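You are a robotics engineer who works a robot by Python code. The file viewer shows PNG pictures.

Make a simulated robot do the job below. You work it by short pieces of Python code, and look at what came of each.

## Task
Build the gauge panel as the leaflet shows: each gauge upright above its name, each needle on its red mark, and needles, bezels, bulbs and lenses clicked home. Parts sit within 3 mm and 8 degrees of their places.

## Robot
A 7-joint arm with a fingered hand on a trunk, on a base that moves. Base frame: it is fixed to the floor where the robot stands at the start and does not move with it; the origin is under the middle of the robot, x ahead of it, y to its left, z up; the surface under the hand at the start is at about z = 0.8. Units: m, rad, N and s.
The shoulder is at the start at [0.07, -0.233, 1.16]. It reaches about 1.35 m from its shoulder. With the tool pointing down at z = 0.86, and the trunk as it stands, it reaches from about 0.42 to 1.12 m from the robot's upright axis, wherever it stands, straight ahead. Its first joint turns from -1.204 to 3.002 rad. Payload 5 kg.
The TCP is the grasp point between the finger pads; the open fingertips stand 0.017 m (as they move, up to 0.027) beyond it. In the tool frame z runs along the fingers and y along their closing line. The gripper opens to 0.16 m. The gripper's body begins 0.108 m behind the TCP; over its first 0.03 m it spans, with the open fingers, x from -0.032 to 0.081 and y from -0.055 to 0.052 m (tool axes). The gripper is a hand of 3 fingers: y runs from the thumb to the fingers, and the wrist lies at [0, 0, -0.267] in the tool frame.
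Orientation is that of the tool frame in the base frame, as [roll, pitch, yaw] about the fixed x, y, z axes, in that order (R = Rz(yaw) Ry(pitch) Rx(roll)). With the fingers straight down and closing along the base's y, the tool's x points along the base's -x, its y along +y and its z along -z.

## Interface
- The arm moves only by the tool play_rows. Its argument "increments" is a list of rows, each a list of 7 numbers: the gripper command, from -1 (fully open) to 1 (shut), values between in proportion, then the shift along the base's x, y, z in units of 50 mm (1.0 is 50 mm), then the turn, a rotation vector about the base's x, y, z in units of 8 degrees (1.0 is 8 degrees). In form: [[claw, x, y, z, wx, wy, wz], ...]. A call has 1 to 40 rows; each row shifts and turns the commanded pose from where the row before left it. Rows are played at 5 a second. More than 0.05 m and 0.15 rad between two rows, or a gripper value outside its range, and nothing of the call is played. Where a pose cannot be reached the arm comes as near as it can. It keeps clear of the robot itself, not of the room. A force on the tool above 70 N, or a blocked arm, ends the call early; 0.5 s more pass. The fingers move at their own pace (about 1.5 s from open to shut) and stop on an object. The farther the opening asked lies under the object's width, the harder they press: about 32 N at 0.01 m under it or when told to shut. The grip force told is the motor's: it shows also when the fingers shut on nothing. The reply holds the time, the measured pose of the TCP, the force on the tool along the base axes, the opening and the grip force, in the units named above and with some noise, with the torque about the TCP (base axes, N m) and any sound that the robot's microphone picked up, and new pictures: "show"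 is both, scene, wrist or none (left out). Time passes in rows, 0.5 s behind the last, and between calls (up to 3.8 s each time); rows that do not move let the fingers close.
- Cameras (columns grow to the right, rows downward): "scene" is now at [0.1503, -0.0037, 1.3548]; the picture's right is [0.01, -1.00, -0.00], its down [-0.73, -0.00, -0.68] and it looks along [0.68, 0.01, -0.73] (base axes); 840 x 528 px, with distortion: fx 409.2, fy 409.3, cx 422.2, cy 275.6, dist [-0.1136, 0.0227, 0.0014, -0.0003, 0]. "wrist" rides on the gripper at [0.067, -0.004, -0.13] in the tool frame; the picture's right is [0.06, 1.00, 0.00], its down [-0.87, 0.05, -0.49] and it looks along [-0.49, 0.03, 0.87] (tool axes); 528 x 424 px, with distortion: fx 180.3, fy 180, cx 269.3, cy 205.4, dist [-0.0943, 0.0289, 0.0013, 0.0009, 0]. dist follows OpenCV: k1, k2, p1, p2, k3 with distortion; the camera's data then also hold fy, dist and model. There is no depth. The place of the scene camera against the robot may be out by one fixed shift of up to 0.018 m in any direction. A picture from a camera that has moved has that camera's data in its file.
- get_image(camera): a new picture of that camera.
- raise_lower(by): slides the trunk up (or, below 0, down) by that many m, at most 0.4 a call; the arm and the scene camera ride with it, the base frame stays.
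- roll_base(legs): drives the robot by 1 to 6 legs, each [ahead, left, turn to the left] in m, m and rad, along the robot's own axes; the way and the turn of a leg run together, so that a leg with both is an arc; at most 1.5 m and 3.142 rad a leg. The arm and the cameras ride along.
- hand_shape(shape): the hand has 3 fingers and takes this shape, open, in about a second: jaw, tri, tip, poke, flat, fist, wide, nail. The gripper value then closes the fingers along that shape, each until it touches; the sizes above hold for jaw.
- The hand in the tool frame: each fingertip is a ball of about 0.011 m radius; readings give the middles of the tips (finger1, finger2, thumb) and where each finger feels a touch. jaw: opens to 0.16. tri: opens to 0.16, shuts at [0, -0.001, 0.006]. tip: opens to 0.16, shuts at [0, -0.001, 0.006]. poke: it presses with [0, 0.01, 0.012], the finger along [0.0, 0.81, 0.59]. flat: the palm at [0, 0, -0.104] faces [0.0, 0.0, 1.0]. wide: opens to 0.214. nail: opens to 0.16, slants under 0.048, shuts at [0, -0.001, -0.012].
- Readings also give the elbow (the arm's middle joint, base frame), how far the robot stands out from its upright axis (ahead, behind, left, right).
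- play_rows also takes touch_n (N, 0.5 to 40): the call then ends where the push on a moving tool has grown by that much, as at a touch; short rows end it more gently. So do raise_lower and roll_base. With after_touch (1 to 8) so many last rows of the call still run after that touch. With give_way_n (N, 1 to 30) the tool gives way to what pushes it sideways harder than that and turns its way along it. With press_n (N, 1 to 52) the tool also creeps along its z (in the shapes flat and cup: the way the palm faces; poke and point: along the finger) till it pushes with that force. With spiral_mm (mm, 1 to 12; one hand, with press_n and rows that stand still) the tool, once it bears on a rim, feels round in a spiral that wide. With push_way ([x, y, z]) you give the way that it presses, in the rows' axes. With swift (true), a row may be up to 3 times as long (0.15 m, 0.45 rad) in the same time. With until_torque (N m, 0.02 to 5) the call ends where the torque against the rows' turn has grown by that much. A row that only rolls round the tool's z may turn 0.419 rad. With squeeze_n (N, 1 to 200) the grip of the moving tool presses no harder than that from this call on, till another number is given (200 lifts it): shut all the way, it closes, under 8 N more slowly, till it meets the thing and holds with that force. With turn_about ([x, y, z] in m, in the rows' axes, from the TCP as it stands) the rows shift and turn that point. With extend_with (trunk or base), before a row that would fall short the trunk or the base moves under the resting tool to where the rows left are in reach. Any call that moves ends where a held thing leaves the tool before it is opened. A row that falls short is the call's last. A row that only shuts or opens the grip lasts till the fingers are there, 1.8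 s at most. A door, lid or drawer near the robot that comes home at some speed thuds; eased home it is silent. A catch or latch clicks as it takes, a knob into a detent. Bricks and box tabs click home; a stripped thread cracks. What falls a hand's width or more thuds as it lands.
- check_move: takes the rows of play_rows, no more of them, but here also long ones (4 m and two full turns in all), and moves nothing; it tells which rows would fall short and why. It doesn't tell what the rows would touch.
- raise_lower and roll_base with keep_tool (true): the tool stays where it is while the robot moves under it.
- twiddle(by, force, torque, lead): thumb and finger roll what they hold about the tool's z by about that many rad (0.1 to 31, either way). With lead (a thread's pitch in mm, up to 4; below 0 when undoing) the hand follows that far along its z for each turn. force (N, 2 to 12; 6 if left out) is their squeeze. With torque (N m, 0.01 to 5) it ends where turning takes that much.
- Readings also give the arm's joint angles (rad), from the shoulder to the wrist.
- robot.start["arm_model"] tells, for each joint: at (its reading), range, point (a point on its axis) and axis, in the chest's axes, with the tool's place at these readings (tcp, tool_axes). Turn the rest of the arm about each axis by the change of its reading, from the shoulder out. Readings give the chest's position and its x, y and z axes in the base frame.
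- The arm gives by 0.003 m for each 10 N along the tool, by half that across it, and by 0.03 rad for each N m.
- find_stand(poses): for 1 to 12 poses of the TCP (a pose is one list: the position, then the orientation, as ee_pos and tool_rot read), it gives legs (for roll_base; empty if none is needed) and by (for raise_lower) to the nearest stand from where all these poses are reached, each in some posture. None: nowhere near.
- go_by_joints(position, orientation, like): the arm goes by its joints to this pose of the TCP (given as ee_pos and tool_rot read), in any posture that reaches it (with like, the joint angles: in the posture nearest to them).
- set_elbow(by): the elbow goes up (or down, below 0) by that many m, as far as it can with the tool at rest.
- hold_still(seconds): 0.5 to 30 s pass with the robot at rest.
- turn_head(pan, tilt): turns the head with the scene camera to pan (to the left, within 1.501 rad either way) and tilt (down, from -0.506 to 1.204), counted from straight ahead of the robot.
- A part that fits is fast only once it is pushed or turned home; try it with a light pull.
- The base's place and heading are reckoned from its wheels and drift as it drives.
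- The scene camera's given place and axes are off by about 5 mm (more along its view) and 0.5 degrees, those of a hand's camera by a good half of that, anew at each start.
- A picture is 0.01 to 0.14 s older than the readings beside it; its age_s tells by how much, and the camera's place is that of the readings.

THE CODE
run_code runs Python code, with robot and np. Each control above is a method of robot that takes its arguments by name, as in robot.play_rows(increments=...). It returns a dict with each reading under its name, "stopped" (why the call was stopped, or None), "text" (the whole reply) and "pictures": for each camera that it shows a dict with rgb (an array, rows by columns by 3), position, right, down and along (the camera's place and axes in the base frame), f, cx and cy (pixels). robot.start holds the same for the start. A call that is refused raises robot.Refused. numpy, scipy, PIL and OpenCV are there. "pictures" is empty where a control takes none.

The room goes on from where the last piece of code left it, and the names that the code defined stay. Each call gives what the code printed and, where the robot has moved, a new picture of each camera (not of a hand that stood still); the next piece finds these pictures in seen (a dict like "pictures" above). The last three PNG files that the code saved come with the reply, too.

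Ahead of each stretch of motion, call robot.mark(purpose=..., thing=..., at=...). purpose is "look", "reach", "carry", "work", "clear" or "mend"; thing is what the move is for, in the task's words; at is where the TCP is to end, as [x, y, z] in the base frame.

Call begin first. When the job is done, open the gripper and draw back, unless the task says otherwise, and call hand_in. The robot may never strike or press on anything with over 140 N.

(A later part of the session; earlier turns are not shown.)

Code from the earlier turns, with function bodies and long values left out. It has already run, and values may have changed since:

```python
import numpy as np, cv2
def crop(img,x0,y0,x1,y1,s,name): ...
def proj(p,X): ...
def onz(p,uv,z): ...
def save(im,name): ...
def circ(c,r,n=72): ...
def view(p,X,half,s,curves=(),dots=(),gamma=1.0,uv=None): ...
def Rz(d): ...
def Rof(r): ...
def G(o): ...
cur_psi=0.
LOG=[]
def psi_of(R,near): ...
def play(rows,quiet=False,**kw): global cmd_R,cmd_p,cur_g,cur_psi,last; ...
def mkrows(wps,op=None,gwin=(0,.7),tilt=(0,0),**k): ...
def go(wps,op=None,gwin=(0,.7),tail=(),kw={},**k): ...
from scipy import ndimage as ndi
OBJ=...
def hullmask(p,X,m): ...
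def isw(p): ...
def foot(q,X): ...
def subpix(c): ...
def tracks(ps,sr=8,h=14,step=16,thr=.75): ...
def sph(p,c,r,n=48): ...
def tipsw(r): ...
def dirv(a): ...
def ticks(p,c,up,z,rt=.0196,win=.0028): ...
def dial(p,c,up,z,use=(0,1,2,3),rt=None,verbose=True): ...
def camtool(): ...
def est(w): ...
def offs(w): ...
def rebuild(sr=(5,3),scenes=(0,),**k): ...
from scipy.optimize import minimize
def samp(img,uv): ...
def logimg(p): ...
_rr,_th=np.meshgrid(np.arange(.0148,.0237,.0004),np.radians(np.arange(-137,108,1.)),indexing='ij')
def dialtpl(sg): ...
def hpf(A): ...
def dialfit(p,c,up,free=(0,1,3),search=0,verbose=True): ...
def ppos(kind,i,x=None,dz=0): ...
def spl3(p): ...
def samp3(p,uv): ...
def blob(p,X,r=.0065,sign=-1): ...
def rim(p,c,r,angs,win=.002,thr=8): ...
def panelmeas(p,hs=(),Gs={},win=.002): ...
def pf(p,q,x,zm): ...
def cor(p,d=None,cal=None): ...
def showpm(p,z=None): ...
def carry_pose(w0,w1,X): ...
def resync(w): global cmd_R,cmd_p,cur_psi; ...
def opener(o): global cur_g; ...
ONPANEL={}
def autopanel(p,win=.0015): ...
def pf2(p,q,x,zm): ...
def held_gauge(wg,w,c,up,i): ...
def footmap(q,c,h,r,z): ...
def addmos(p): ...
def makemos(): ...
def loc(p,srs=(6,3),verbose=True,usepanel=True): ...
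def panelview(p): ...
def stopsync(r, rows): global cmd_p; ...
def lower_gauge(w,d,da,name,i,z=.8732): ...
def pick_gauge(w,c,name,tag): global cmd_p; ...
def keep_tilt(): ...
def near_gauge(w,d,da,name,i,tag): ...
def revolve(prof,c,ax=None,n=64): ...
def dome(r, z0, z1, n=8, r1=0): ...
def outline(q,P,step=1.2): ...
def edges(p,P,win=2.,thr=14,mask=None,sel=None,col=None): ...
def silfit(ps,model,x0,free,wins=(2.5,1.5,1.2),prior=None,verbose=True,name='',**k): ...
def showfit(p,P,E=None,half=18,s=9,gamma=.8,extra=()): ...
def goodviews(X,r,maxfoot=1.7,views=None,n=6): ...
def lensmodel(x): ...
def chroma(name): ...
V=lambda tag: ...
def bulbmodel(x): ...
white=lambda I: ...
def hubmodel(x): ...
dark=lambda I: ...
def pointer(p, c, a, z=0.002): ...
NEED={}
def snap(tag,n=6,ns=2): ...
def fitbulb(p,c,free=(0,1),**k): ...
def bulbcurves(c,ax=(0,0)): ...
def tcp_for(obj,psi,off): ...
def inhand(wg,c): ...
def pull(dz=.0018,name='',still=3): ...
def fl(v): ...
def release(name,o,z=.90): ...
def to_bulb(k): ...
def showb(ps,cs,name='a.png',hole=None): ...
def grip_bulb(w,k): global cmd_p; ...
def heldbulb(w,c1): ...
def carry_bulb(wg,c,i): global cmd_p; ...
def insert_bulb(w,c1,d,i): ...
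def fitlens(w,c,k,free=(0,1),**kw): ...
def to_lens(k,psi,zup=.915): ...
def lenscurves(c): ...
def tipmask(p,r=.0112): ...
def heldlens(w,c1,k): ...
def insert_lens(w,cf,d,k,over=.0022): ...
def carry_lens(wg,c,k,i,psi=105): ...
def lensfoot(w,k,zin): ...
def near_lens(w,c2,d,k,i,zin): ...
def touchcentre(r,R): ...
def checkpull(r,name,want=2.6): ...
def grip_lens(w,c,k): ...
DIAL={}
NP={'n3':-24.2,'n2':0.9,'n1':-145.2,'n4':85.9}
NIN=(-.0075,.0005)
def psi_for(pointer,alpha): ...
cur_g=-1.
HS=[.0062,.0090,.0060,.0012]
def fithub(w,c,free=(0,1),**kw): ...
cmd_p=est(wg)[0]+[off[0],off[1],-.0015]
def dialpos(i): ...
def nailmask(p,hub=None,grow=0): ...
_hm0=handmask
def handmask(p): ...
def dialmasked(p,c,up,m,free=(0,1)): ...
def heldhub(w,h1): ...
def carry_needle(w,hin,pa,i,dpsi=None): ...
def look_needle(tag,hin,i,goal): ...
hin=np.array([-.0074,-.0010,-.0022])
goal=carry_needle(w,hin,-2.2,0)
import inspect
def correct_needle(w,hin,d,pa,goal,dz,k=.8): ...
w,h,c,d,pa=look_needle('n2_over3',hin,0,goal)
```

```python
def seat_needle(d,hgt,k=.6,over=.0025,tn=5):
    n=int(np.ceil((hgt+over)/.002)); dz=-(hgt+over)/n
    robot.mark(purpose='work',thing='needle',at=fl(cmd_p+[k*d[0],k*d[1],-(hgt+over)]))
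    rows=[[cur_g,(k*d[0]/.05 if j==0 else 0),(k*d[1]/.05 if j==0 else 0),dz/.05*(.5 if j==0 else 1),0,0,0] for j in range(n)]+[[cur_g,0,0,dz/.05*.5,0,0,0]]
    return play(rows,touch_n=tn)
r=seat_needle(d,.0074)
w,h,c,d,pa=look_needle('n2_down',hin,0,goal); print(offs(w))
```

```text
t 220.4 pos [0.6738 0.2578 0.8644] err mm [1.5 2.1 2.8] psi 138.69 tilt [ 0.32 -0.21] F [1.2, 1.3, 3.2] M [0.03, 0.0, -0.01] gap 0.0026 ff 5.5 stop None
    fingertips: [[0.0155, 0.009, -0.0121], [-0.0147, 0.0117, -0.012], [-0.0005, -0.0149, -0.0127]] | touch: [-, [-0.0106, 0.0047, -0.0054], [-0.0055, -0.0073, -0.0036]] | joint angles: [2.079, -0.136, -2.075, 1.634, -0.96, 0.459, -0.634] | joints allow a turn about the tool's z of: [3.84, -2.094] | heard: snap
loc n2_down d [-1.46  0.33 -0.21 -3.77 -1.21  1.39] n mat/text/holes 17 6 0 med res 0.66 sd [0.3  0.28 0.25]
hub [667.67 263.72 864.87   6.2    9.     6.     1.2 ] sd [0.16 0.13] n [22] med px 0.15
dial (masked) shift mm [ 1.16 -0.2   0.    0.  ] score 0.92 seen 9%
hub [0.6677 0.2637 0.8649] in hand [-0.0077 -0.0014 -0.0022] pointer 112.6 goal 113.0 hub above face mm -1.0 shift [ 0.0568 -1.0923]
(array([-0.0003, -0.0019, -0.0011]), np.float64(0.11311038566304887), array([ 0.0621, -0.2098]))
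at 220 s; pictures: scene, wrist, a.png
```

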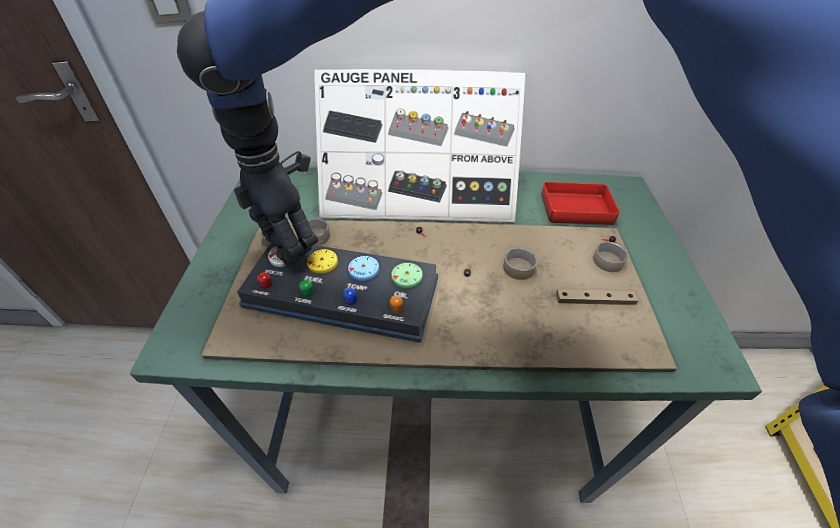

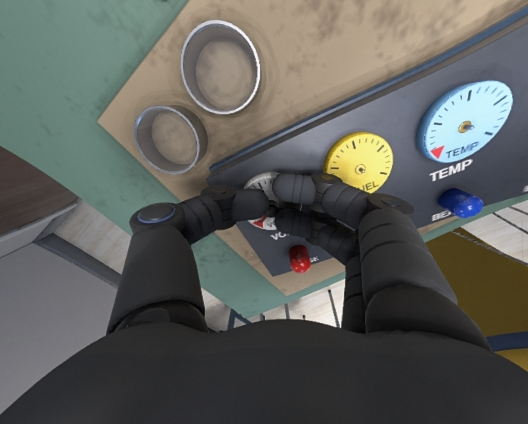

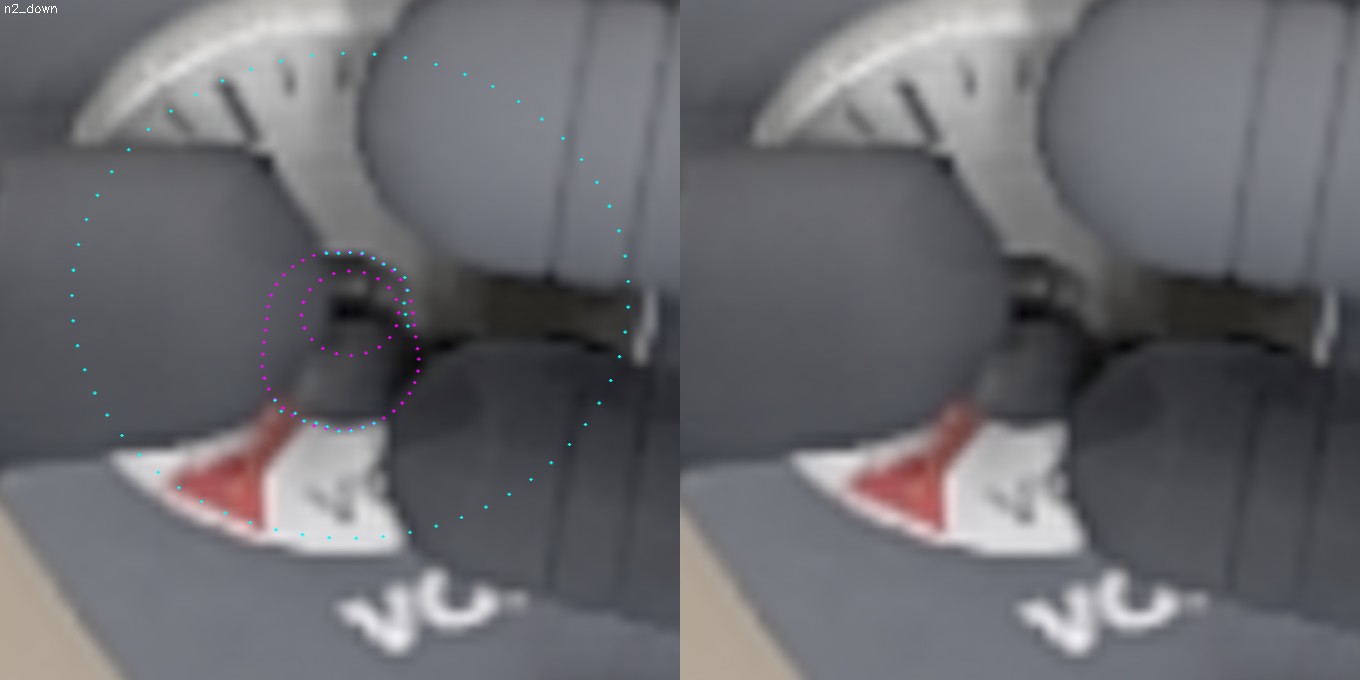

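```python
wd=w
r=pull(.0034,'needle'); print(r['mean force'])
w,s=snap('n2_pull'); w['held']=1; loc(w); print(offs(w), est(w)[0]-est(wd)[0])
P_,R_=est(wd); hh=P_+R_@hin
def samecrop(ws,ctr,half=34,sc=10):
    u=proj(cor(ws[0]),np.array([ctr]))[0]; x,y=int(round(u[0])),int(round(u[1]))
    return np.hstack([cv2.resize((255*(np.clip(q['rgb'][y-half:y+half,x-half:x+half],0,255)/255.)**.6).astype(np.uint8),None,fx=sc,fy=sc,interpolation=cv2.INTER_CUBIC) for q in ws])
save(samecrop([wd,w],hh),'a.png')
```

```text
t 221.5 pos [0.6732 0.2578 0.8638] err mm [ 0.9  2.1 -1.2] psi 138.63 tilt [ 0.4  -0.12] F [-0.3, 1.7, -0.4] M [0.01, -0.04, 0.0] gap 0.0024 ff 5.0 stop None
    mean force: [0.01, 0.88, -0.93] | fingertips: [[0.0155, 0.009, -0.0121], [-0.0154, 0.0122, -0.0108], [-0.0005, -0.0149, -0.0127]] | touch: [-, [-0.0101, 0.0038, -0.0048], [-0.0062, -0.0073, -0.0046]] | joint angles: [2.08, -0.136, -2.073, 1.634, -0.962, 0.461, -0.632] | joints allow a turn about the tool's z of: [3.84, -2.094]
[0.01, 0.88, -0.93]
loc n2_pull d [-0.89  0.62 -1.2  -4.   -1.69  1.26] n mat/text/holes 20 7 0 med res 0.83 sd [0.29 0.22 0.18]
(array([-0.0002, -0.0014,  0.0017]), np.float64(0.17532561281848302), array([ 0.0325, -0.2442])) [-0.0001 -0.0005  0.0007]
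at 222 s; pictures: scene, wrist, a.png
```

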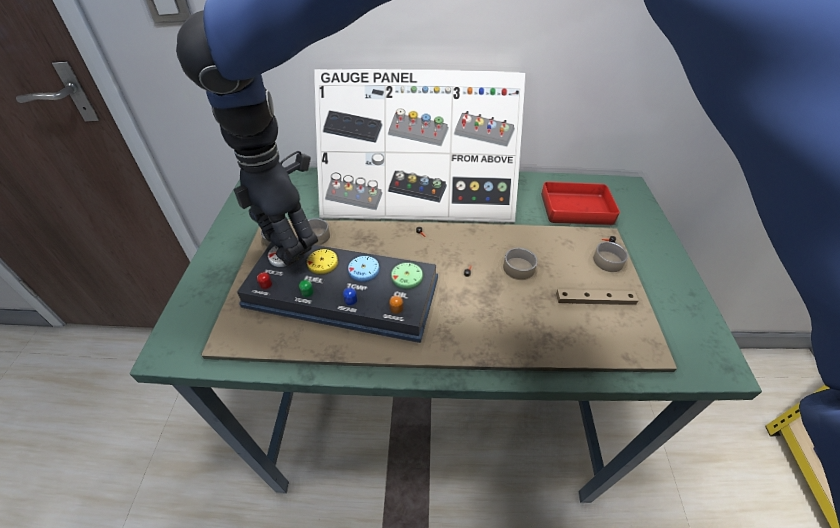

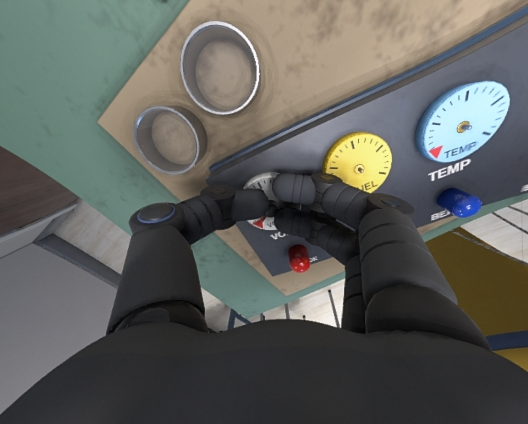

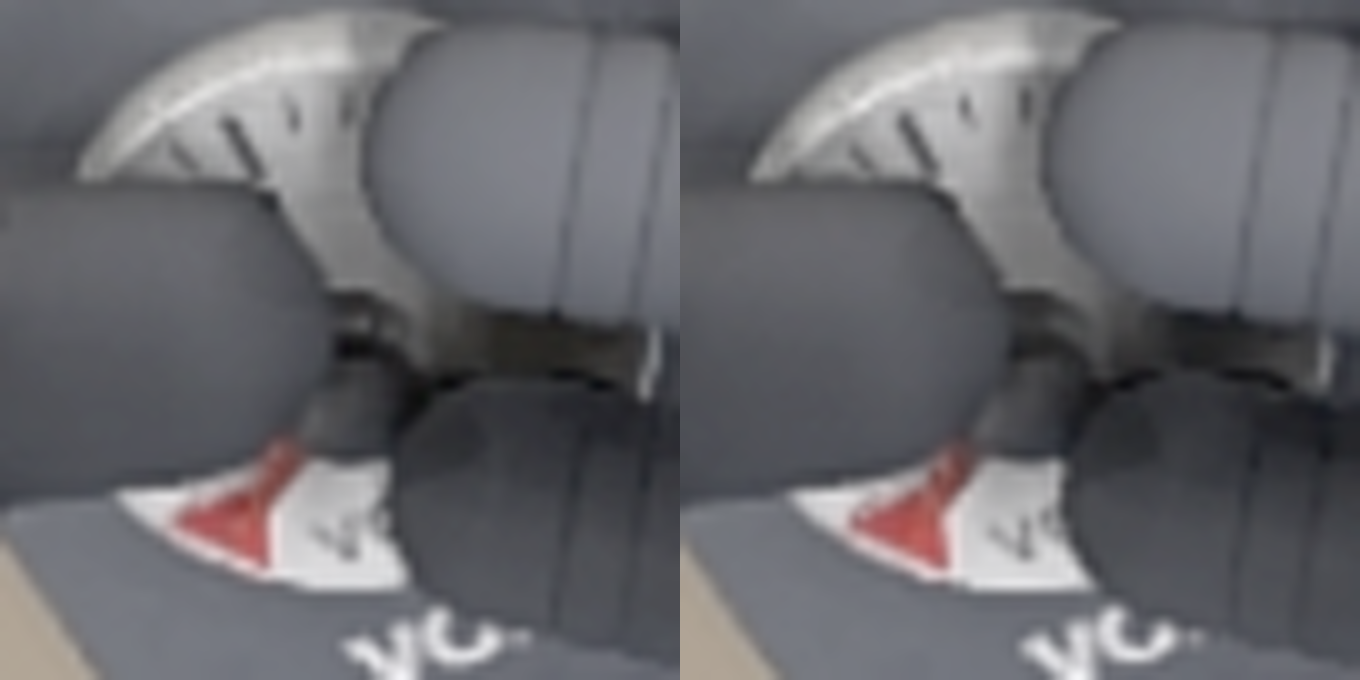

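```python
print(NEED, NP, ONPANEL, list(OBJ), NIN)
robot.mark(purpose='clear',thing='needle',at=fl([cmd_p[0],cmd_p[1],.905]))
cur_g=G(.022); play([[cur_g,0,0,-.0008/.05,0,0,0],[cur_g,0,0,0,0,0,0]])
n1=np.array(NEED['n1'][0][:3]); psi=psi_for(-145.2,-197); t=tcp_for(n1,psi,NIN); print(psi,t)
robot.mark(purpose='reach',thing='needle',at=fl([t[0],t[1],.8105]))
go([((cmd_p[0],cmd_p[1],.91),cur_psi),((t[0]-.005,t[1],.905),psi),((t[0],t[1],.85),psi)],rc=[.02,.035],v=.04,ease=2.5)
w,s=snap('n1_hover'); loc(w); print(offs(w))
save(cv2.resize(w['rgb'].astype(np.uint8),None,fx=2,fy=2),'b.png')
```

```text
{'n3': (array([ 0.6668, -0.0672,  0.8128,  0.0062,  0.0094,  0.006 ,  0.0016]), -23), 'n2': (array([ 0.7473, -0.0176,  0.8128,  0.0062,  0.009 ,  0.0059,  0.0011]), 0), 'n1': (array([0.785 , 0.022 , 0.8128, 0.0062, 0.0089, 0.006 , 0.001 ]), -146), 'n4': (array([ 0.764 , -0.3733,  0.8128,  0.0063,  0.0092,  0.0062,  0.0019]), 90)} {'n3': -24.2, 'n2': 0.9, 'n1': -145.2, 'n4': 85.9} {} ['z1', 'z3', 'z4', 'n1', 'n3', 'n4', 'z2'] (-0.0075, 0.0005)
t 223.1 pos [0.6732 0.2576 0.8641] err mm [ 0.9  1.9 -0.1] psi 138.63 tilt [ 0.4  -0.12] F [0.1, 0.1, -0.9] M [0.0, 0.0, 0.01] gap 0.0205 ff 0.0 stop None
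    fingertips: [[0.0154, 0.0209, -0.0119], [-0.015, 0.0207, -0.0109], [-0.0007, -0.0227, -0.0127]] | joint angles: [2.08, -0.136, -2.073, 1.634, -0.962, 0.461, -0.634] | joints allow a turn about the tool's z of: [3.84, -2.094]
197.79999999999995 [0.792  0.0247 0.8128]
t 225.8 pos [0.7913 0.0267 0.8508] err mm [-0.7  2.   0.8] psi 197.53 tilt [0.4  0.19] F [0.2, -0.2, 0.1] M [0.02, 0.0, -0.02] gap 0.0205 ff 0.0 stop None
    fingertips: [[0.0154, 0.0209, -0.0119], [-0.015, 0.0207, -0.0109], [-0.0007, -0.0227, -0.0127]] | joint angles: [2.07, 0.171, -2.232, 1.66, -0.958, 0.44, -1.986] | joints allow a turn about the tool's z of: [5.061, -1.222]
loc n1_hover d [ 0.11  1.42  1.85 -0.45  2.21 -0.62] n mat/text/holes 95 0 0 med res 0.42 sd [0.08 0.08 0.07]
(array([ 0.002 , -0.0018, -0.0023]), np.float64(0.2524054602060346), array([0.2644, 0.3083]))
at 226 s; pictures: scene, wrist, b.png
```

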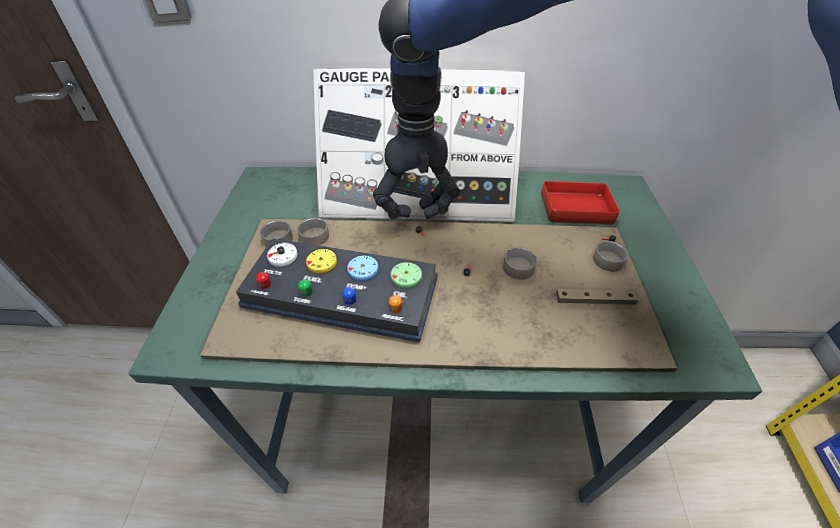

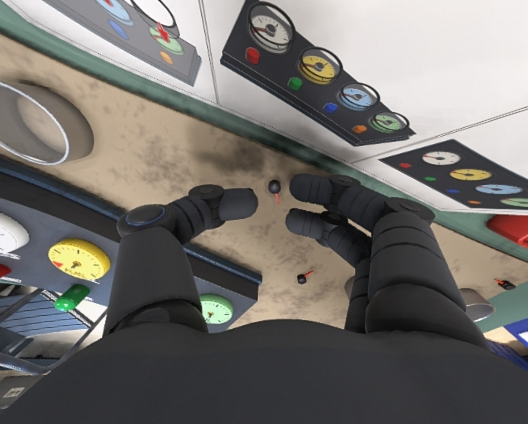

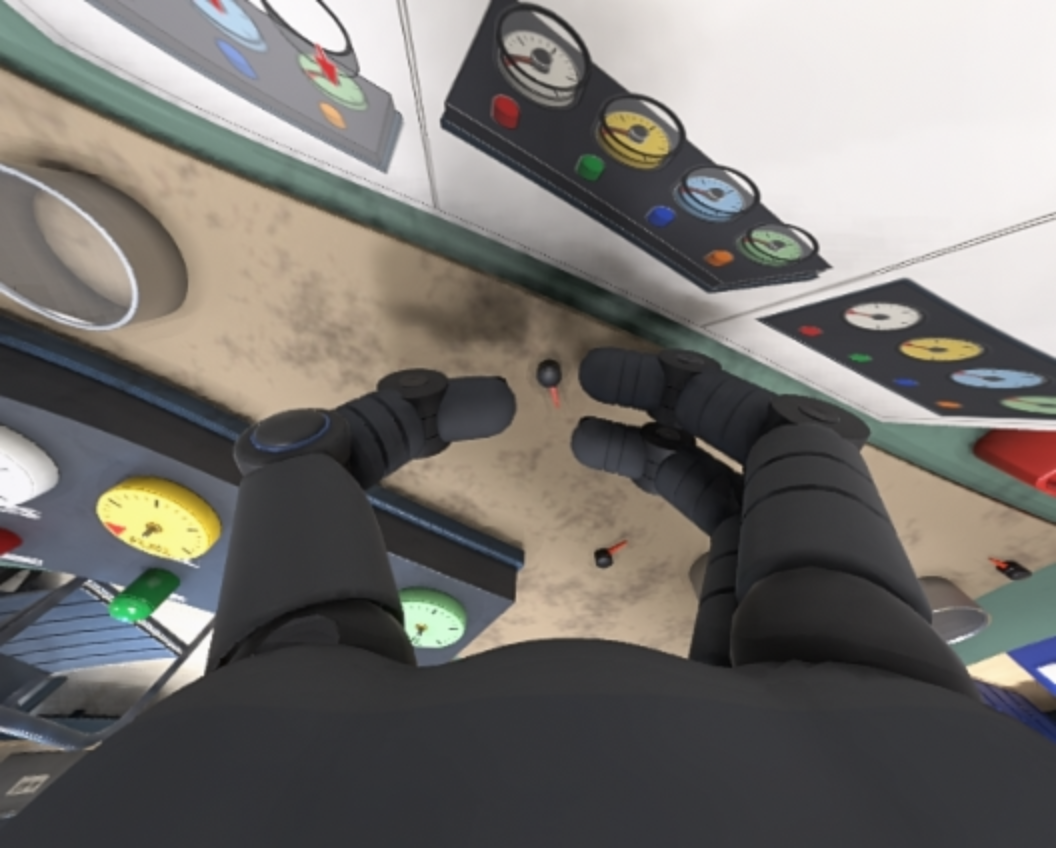

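```python
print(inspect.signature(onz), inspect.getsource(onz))
q=cor(w)
for u in [(218,104),(353,163),(300,141)]:
    print('leaflet foot', onz(q,np.array([u],float),.80), onz(q,np.array([u],float),.8128))
h,E=fithub(w,n1); pa0=pointer(w,h,-145.2,.002); print(h,pa0,inhand(w,h))
save(np.hstack([showfit(w,hubmodel(np.r_[h,HS]),E,34,10,.6),view(cor(s),dialpos(0),34,10)]),'a.png')
for l in LOG[-14:-5]: print(len(l[0]),np.round(np.array(l[0])[:8],3).tolist() if len(l[0])<9 else '',l[1])
```

```text
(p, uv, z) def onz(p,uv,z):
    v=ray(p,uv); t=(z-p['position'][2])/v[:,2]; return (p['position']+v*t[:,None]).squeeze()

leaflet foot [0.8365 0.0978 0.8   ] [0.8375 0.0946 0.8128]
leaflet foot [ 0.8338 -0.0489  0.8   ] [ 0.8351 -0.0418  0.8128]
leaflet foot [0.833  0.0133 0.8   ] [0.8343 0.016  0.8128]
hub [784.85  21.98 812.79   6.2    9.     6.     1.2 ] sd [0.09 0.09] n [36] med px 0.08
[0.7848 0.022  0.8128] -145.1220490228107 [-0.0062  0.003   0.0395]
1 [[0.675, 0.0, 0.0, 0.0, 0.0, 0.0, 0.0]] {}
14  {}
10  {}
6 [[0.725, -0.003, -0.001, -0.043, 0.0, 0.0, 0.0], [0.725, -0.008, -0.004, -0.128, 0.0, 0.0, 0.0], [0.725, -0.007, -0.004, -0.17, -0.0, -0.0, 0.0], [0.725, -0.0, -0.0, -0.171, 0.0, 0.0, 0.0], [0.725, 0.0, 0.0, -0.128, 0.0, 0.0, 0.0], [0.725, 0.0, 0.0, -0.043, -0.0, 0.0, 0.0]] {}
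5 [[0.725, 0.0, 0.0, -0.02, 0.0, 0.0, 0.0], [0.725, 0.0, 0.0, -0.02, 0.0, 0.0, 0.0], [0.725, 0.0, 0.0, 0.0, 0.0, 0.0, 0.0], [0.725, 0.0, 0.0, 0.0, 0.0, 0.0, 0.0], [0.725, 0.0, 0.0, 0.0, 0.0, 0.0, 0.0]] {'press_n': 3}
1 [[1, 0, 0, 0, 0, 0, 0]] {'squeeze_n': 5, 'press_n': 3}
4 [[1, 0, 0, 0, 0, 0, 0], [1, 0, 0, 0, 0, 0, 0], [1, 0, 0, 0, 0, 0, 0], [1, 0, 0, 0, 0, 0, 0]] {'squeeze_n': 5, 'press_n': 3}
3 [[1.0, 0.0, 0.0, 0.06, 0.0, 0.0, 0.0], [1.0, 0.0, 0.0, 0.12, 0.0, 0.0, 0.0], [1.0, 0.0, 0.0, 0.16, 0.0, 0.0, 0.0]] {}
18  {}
at 226 s; pictures: a.png
```

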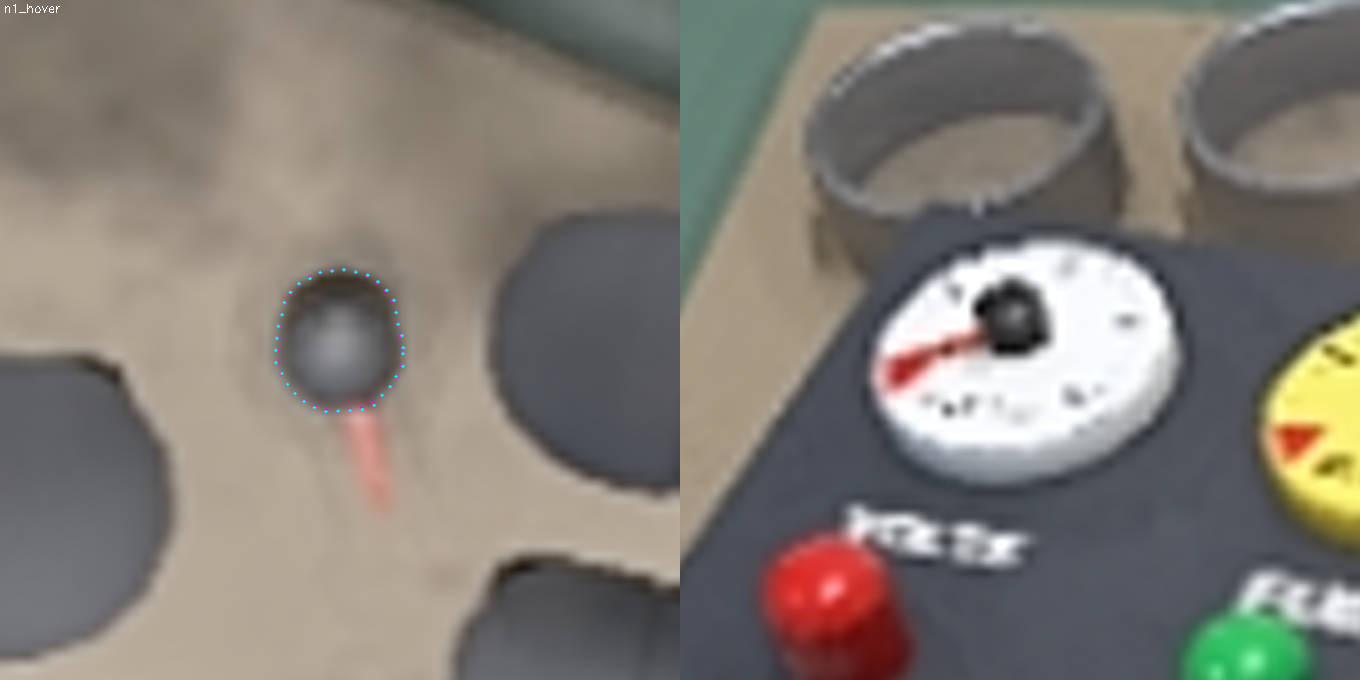

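```python
NIN=(-.0075,0.)
def down_to_needle(w,h,k=.75,z=.817):
    P_,R_=est(w); t=tcp_for(h,psi_of(R_,cur_psi),NIN); d=t-P_; print('needed',d[:2]*1e3)
    x,y=cmd_p[:2]+k*d[:2]; zc=z+(cmd_p[2]-P_[2])*.5
    robot.mark(purpose='reach',thing='needle',at=fl([x,y,.8105]))
    go([((x,y,(cmd_p[2]+zc)/2),cur_psi),((x,y,zc),cur_psi)],rc=.006,v=.009,ease=2,tilt=keep_tilt())
def look_low(tag,h0,pa0):
    w,s=snap(tag); loc(w); h,E=fithub(w,h0,masks=[nailmask(w,grow=-.001)]); print('in hand',inhand(w,h),'offs',offs(w),'TCP',est(w)[0])
    save(np.hstack([showfit(w,hubmodel(np.r_[h,HS]),E,34,10,.6),view(cor(s),h+[0,0,.02],60,680/120)[:680,:680]]),'a.png'); return w,h
down_to_needle(w,h); w,h=look_low('n1_low',h,pa0)
```

```text
needed [ 1.9639 -2.3011]
t 227.3 pos [0.7949 0.0244 0.8141] err mm [ 1.4  1.4 -1.7] psi 197.42 tilt [0.43 0.08] F [-0.2, -0.3, 0.2] M [0.0, 0.0, 0.01] gap 0.0205 ff 0.0 stop None
    fingertips: [[0.0154, 0.0209, -0.0119], [-0.015, 0.0207, -0.0109], [-0.0007, -0.0227, -0.0127]] | joint angles: [2.026, 0.168, -2.248, 1.649, -0.941, 0.4, -1.99] | joints allow a turn about the tool's z of: [5.061, -1.047]
loc n1_low d [ 1.25  0.56 -0.46 -1.21  1.84 -0.77] n mat/text/holes 67 0 0 med res 0.41 sd [0.09 0.08 0.08]
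hub [784.97  22.02 812.79   6.2    9.     6.     1.2 ] sd [0.07 0.07] n [44] med px 0.07
in hand [-0.0091 -0.001   0.0029] offs (array([-0.0004, -0.0008,  0.0002]), np.float64(0.2969233111736571), array([0.2993, 0.1973])) TCP [0.7939 0.0238 0.8156]
at 227 s; pictures: scene, wrist, a.png
```

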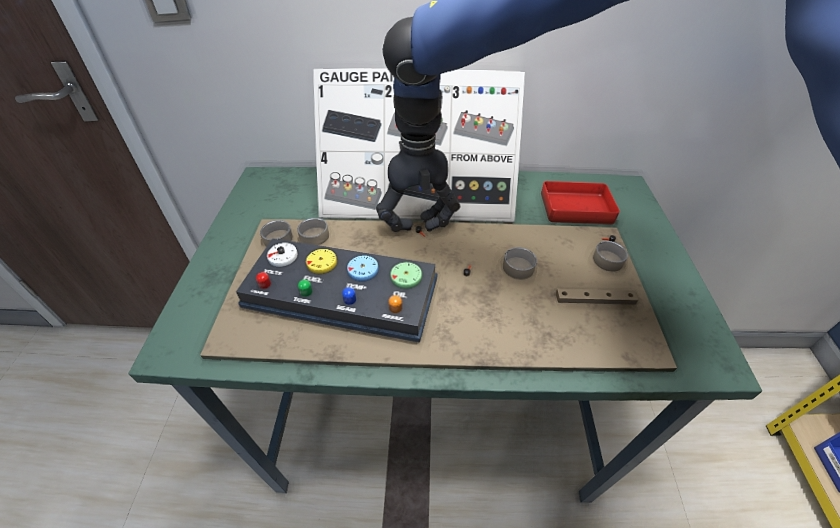

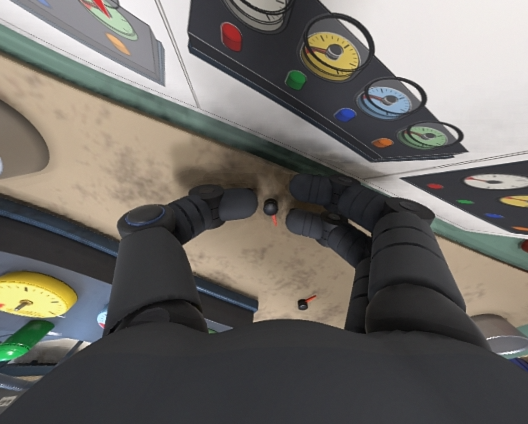

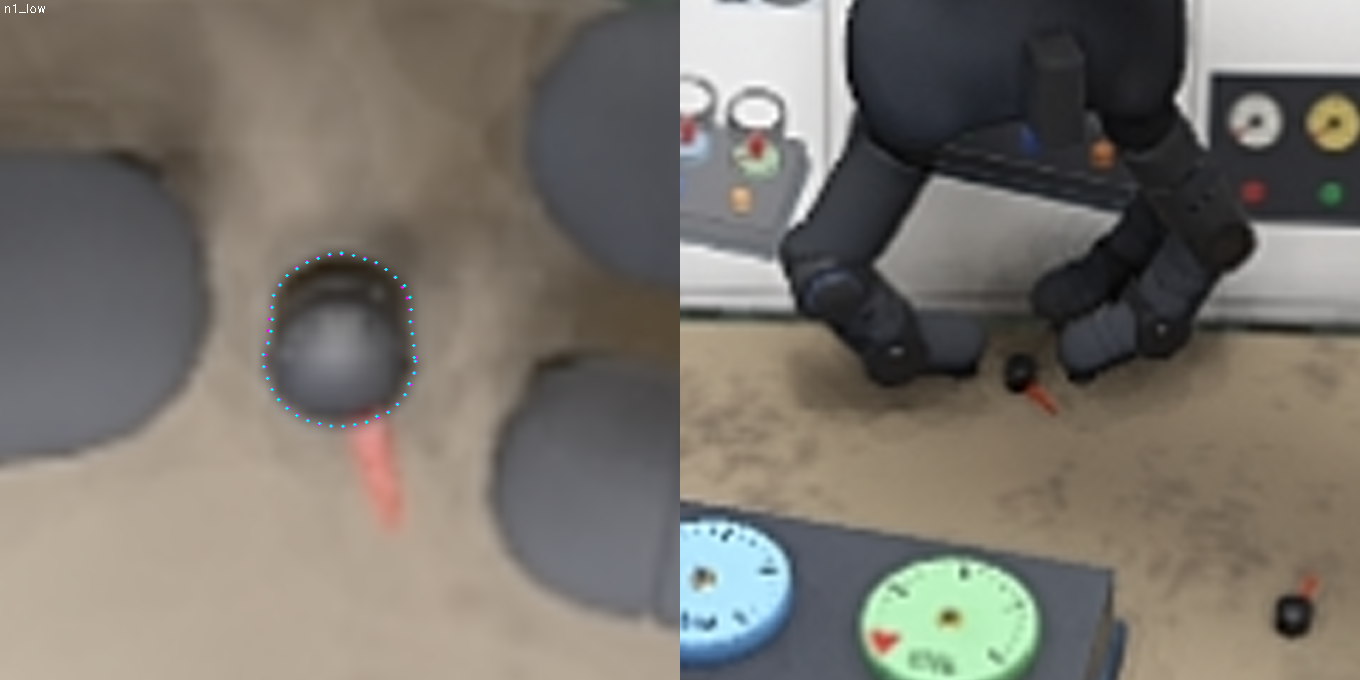

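```python
def pinch_needle(tag,w,h,pa0):
    global cmd_p
    P_,R_=est(w); t=tcp_for(h,psi_of(R_,cur_psi),(NIN[0],-.0005)); d=(t-P_)[:2]*.9; print('shift',d*1e3)
    dz=-(P_[2]-.8125)/2
    robot.mark(purpose='reach',thing='needle',at=fl([t[0],t[1],.8105]))
    off=cmd_p-P_
    play([[cur_g,d[0]/.05*.7,d[1]/.05*.7,dz/.05*.7,0,0,0],[cur_g,d[0]/.05*.3,d[1]/.05*.3,dz/.05*.8,0,0,0]]+[[cur_g,0,0,0,0,0,0]]*2,press_n=3)
    r=play([[1,0,0,0,0,0,0]]*5,squeeze_n=5,press_n=3)
    w,s=snap(tag); loc(w); P_,R_=est(w); cmd_p[2]=P_[2]; print('TCP',P_,offs(w))
    h,E=heldhub(w,h); hin=inhand(w,h); pa=pointer(w,h,pa0,.002); print('in hand',hin,'pointer',pa)
    save(np.hstack([showfit(w,hubmodel(np.r_[h,HS]),E,34,10,.6),view(cor(s),h+[0,0,.02],60,680/120)[:680,:680]]),'a.png')
    return w,hin,pa
w,hin,pa=pinch_needle('n1_grip',w,h,pa0)
```

```text
shift [-1.4946 -0.0255]
t 228.4 pos [0.7937 0.0248 0.8112] err mm [ 1.7  1.8 -2.3] psi 197.42 tilt [0.43 0.08] F [0.0, -2.1, 6.3] M [-0.05, 0.02, 0.02] gap 0.021 ff 0.1 stop None
    mean force: [0.14, -0.05, 1.94] | fingertips: [[0.0154, 0.0209, -0.0119], [-0.015, 0.021, -0.0117], [-0.0007, -0.0227, -0.0127]] | touch: [[0.0143, 0.0205, -0.002], [-0.0151, 0.0187, -0.0015], [0.0004, -0.0196, -0.001]] | joint angles: [2.019, 0.166, -2.25, 1.651, -0.939, 0.393, -1.988] | joints allow a turn about the tool's z of: [5.061, -1.047]
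t 229.9 pos [0.7938 0.0247 0.8109] err mm [ 1.8  1.7 -2.6] psi 197.53 tilt [0.32 0.04] F [0.1, -0.2, 1.7] M [-0.05, 0.0, 0.01] gap 0.0044 ff 5.8 stop None
    mean force: [-0.26, -0.12, 2.82] | fingertips: [[0.0153, 0.0098, -0.0125], [-0.0146, 0.012, -0.0121], [-0.0003, -0.0152, -0.0144]] | touch: [-, [-0.0122, 0.0085, -0.0033], [-0.0056, -0.0063, -0.0067]] | joint angles: [2.019, 0.166, -2.25, 1.651, -0.939, 0.393, -1.988] | joints allow a turn about the tool's z of: [5.061, -1.047]
loc n1_grip d [-0.19  0.16  0.1  -0.67  0.13 -0.84] n mat/text/holes 66 0 0 med res 0.44 sd [0.09 0.07 0.07]
TCP [0.7924 0.0241 0.8103] (array([-0.0004, -0.0011,  0.    ]), np.float64(0.2661814184943978), array([0.2894, 0.2074]))
hub [784.98  22.46 812.79   6.2    9.     6.     1.2 ] sd [0.1  0.22] n [22] med px 0.17
in hand [-0.0076 -0.0007 -0.0024] pointer -146.64870647277908
at 230 s; pictures: scene, wrist, a.png
```

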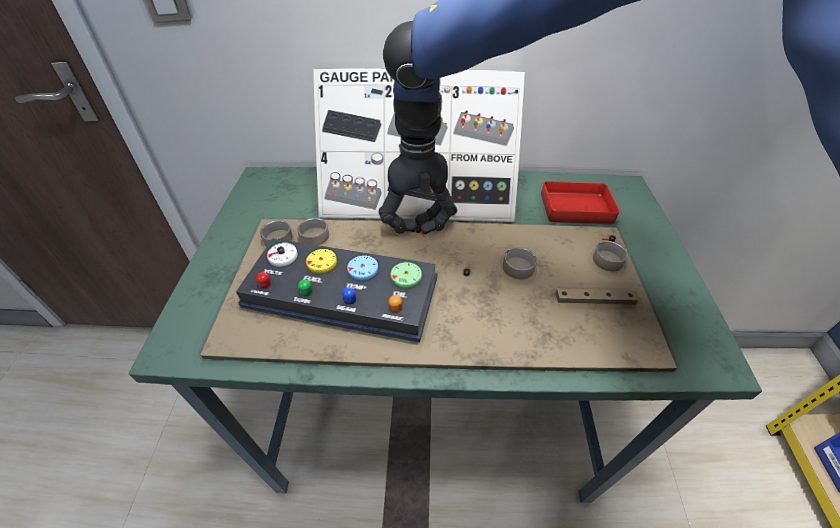

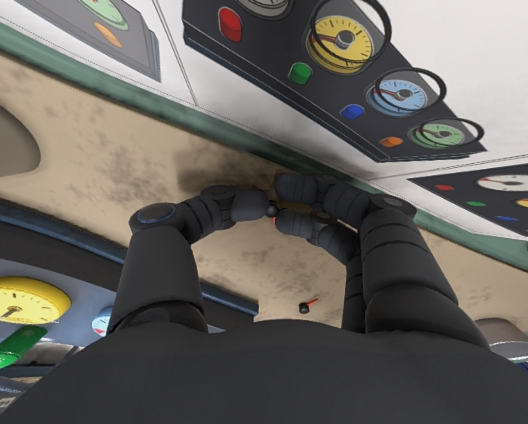

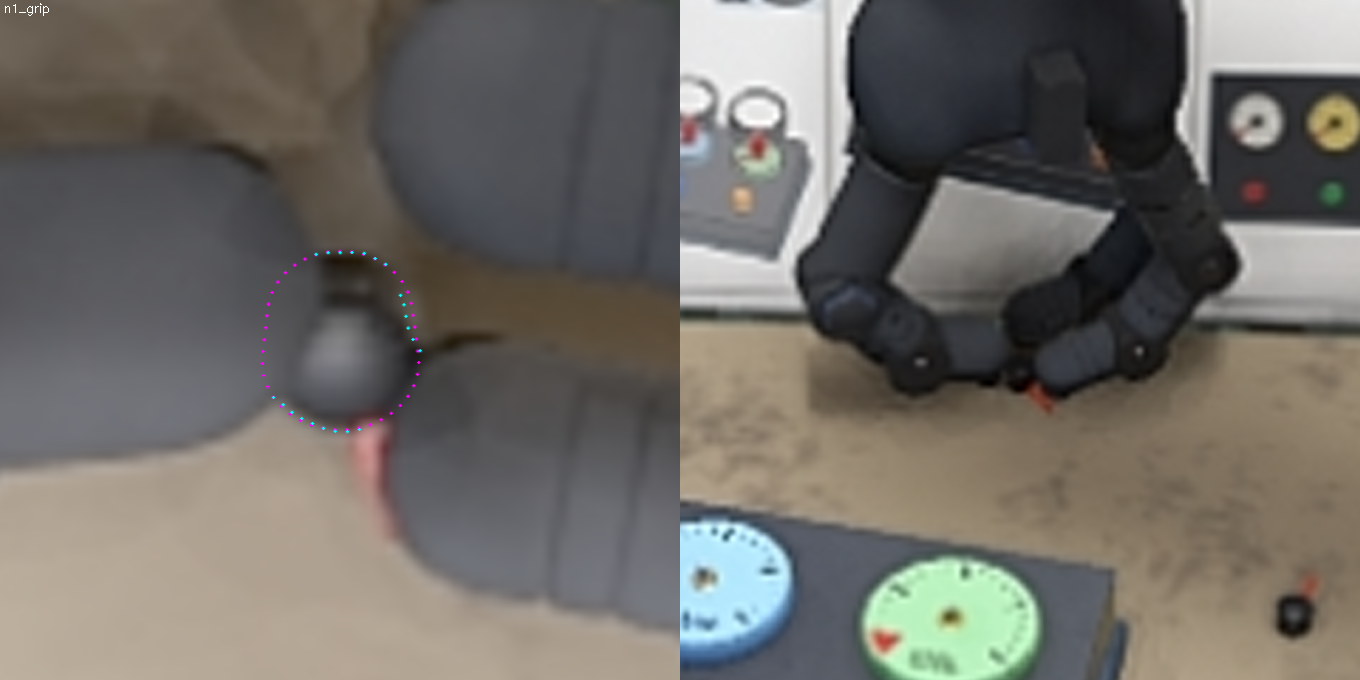

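```python
def lift_carry_needle(hin,pa,i,dpsi=None,zs=.8745):
    global cmd_p
    goal=(DIAL[i][2]+125)*.6+112.9*.4; dp=(goal-pa+180)%360-180 if dpsi is None else dpsi
    psi=cur_psi+dp; t=tcp_for(dialpos(i),psi,hin); print('turn',dp,'psi',psi,'goal',goal)
    robot.mark(purpose='carry',thing='needle',at=fl([t[0],t[1],.864]))
    pre=[[1,0,0,z/.05,0,0,0] for z in (.003,.006,.008)]
    p0=cmd_p.copy(); cmd_p=cmd_p+[0,0,.017]
    rows=pre+mkrows([((cmd_p[0],cmd_p[1],.905),cur_psi+dp*.1),((t[0],t[1],.91),psi),((t[0],t[1],zs),psi)],rc=[.03,.018],v=.036,ease=2.0,tilt=keep_tilt())
    cmd_p=p0; print(len(rows))
    for j in range(0,len(rows),40):
        r=play(rows[j:j+40])
        if r['stopped']: break
    return goal
OBJ.pop('n1'); 
goal=lift_carry_needle(hin,pa,1)
w,h,c,d,pa=look_needle('n1_over',hin,1,goal); print(offs(w))
```

```text
turn -100.05361844929405 psi 97.7463815507059 goal 113.29767507792687
19
t 234.2 pos [0.6528 0.1825 0.8737] err mm [ 1.4  0.5 -0.8] psi 97.67 tilt [-0.02 -0.27] F [0.4, -0.2, 0.1] M [-0.02, 0.0, 0.01] gap 0.0037 ff 4.5 stop None
    fingertips: [[0.0148, 0.0094, -0.0126], [-0.0146, 0.012, -0.0121], [-0.0003, -0.0152, -0.0144]] | touch: [-, [-0.0104, 0.005, -0.0054], [-0.0059, -0.0055, -0.0064]] | joint angles: [1.977, 0.042, -1.908, 1.78, -1.18, 0.325, 0.028] | joints allow a turn about the tool's z of: [2.967, -3.316]
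loc n1_over d [-0.8   0.11 -0.28 -0.14 -0.88  1.41] n mat/text/holes 65 23 0 med res 0.55 sd [0.1  0.12 0.04]
hub [651.67 189.43 875.36   6.2    9.     6.     1.2 ] sd [0.13 0.11] n [23] med px 0.14
dial (masked) shift mm [ 0.41 -0.6   0.    0.  ] score 0.83 seen 22%
hub [0.6517 0.1894 0.8754] in hand [-0.0072 -0.0004 -0.0024] pointer 110.7 goal 113.3 hub above face mm 9.4 shift [-0.1708 -0.4421]
(array([-0.0009, -0.0003,  0.0016]), np.float64(-0.026562239376445973), array([-0.0636, -0.2049]))
at 234 s; pictures: scene, wrist, a.png
```

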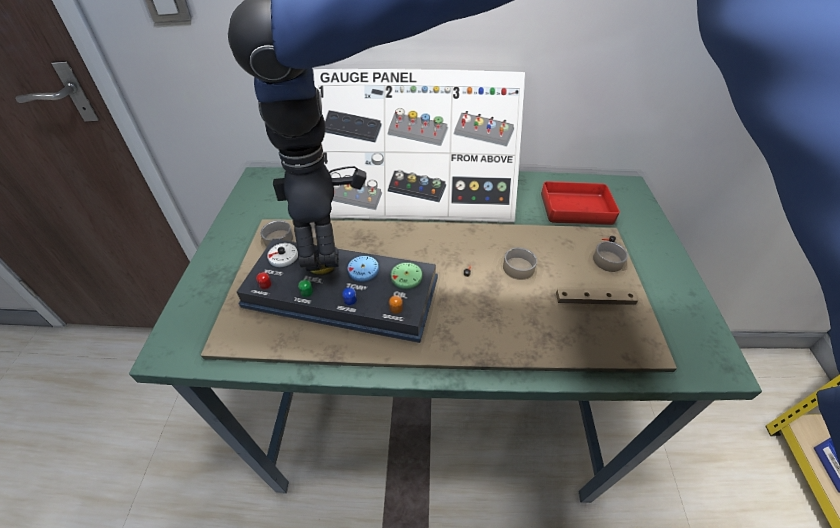

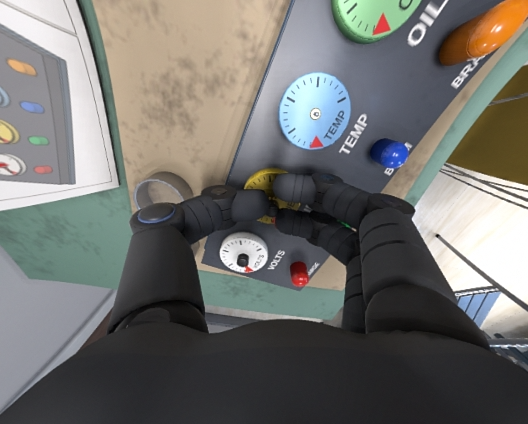

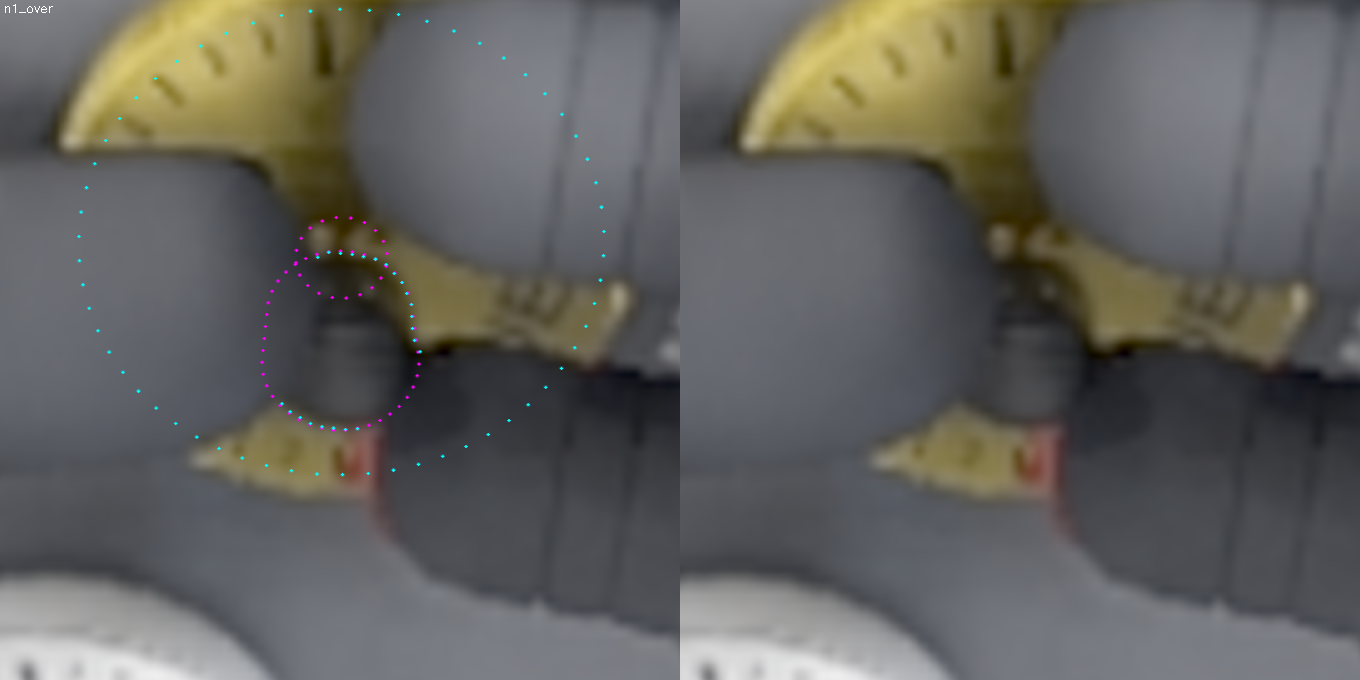

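```python
def ptr(h,a,z=.002): 
    u=dirv(a); l=dirv(a+90); return np.array([h+[0,0,z]+u*r+l*s_*(.0011) for r in np.arange(.007,.0225,.0015) for s_ in (-1,1)])
wl=V('n1_low')[0] if isinstance(V('n1_low'),tuple) else V('n1_low')
hl=np.array([.78497,.02202,.81279])
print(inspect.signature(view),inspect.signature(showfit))
def ov(w_,h_,pts,half=20,sc=17):
    q=cor(w_); u=proj(q,np.array([h_+[0,0,.002]]))[0]; x,y=int(round(u[0])),int(round(u[1]))+8
    im=cv2.resize((255*(np.clip(w_['rgb'][y-half:y+half,x-half:x+half],0,255)/255.)**.6).astype(np.uint8),None,fx=sc,fy=sc,interpolation=cv2.INTER_CUBIC)
    for p in proj(q,pts): cv2.circle(im,(int((p[0]-x+half+.5)*sc),int((p[1]-y+half+.5)*sc)),2,(0,255,255),-1)
    return im
save(np.hstack([ov(wl,hl,ptr(hl,-145.1)),ov(w,h,ptr(h,113.3))]),'a.png')
```

```text
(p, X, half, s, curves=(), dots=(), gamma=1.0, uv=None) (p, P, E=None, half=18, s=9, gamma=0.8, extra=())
at 234 s; pictures: a.png
```

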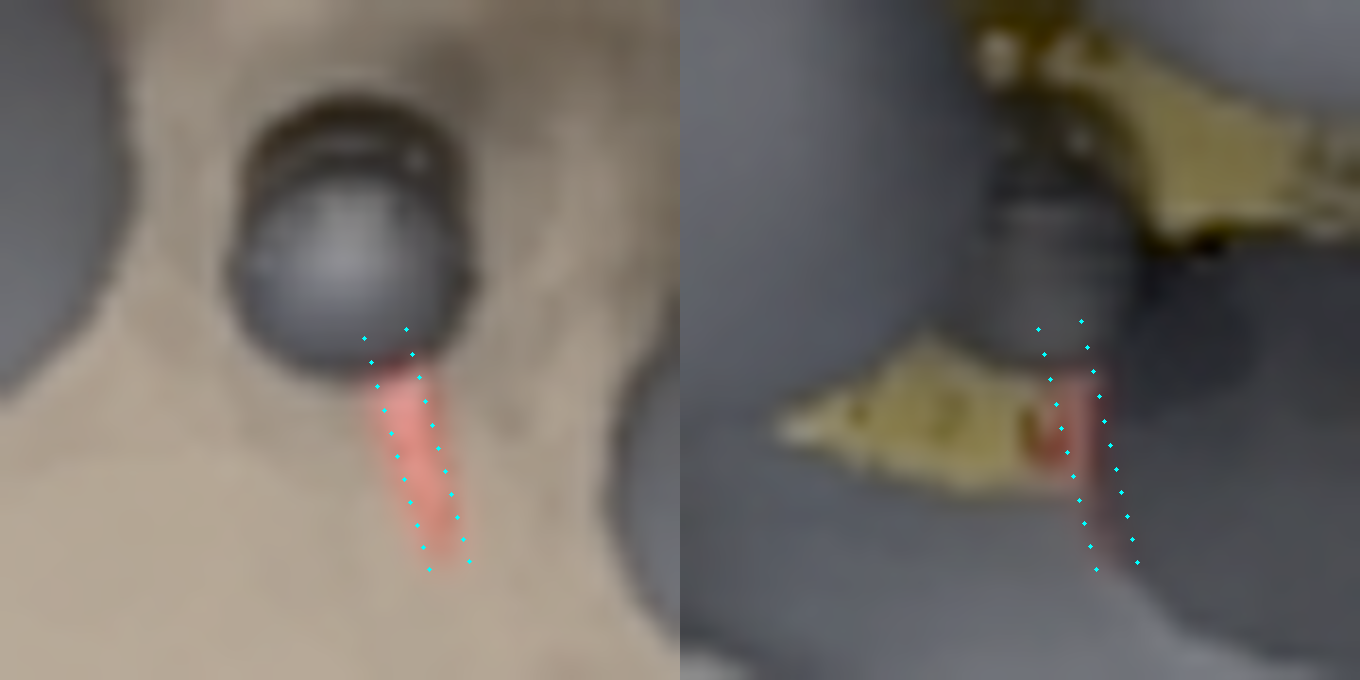

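```python
r=seat_needle(d,.0094,k=.5,over=.0033)
wd,h,c,d,pa=look_needle('n1_down',hin,1,goal); print(offs(wd))
```

```text
t 236.0 pos [0.6532 0.1811 0.8633] err mm [ 1.9 -0.7  1.5] psi 97.78 tilt [ 0.11 -0.37] F [-1.0, -0.5, 3.7] M [0.04, 0.01, 0.01] gap 0.0037 ff 5.5 stop None
    fingertips: [[0.0148, 0.0094, -0.0126], [-0.0146, 0.012, -0.0121], [-0.0003, -0.0152, -0.0144]] | touch: [-, [-0.01, 0.0053, -0.0045], [-0.0063, -0.0067, -0.0051]] | joint angles: [1.963, 0.04, -1.915, 1.778, -1.175, 0.309, 0.028] | joints allow a turn about the tool's z of: [2.967, -3.316] | heard: snap
loc n1_down d [-0.43 -0.08 -0.77 -1.59 -2.44  0.65] n mat/text/holes 61 24 0 med res 0.55 sd [0.1  0.12 0.03]
hub [651.92 189.67 865.2    6.2    9.     6.     1.2 ] sd [0.24 0.22] n [15] med px 0.24
dial (masked) shift mm [ 0.47 -0.84  0.    0.  ] score 0.59 seen 26%
hub [0.6519 0.1897 0.8652] in hand [-0.0075 -0.0008 -0.0024] pointer 111.1 goal 113.3 hub above face mm -0.7 shift [-0.3639 -0.9181]
(array([-0.0009, -0.0004, -0.001 ]), np.float64(-0.0552859265708463), array([-0.0067, -0.3685]))
at 236 s; pictures: scene, wrist, a.png
```

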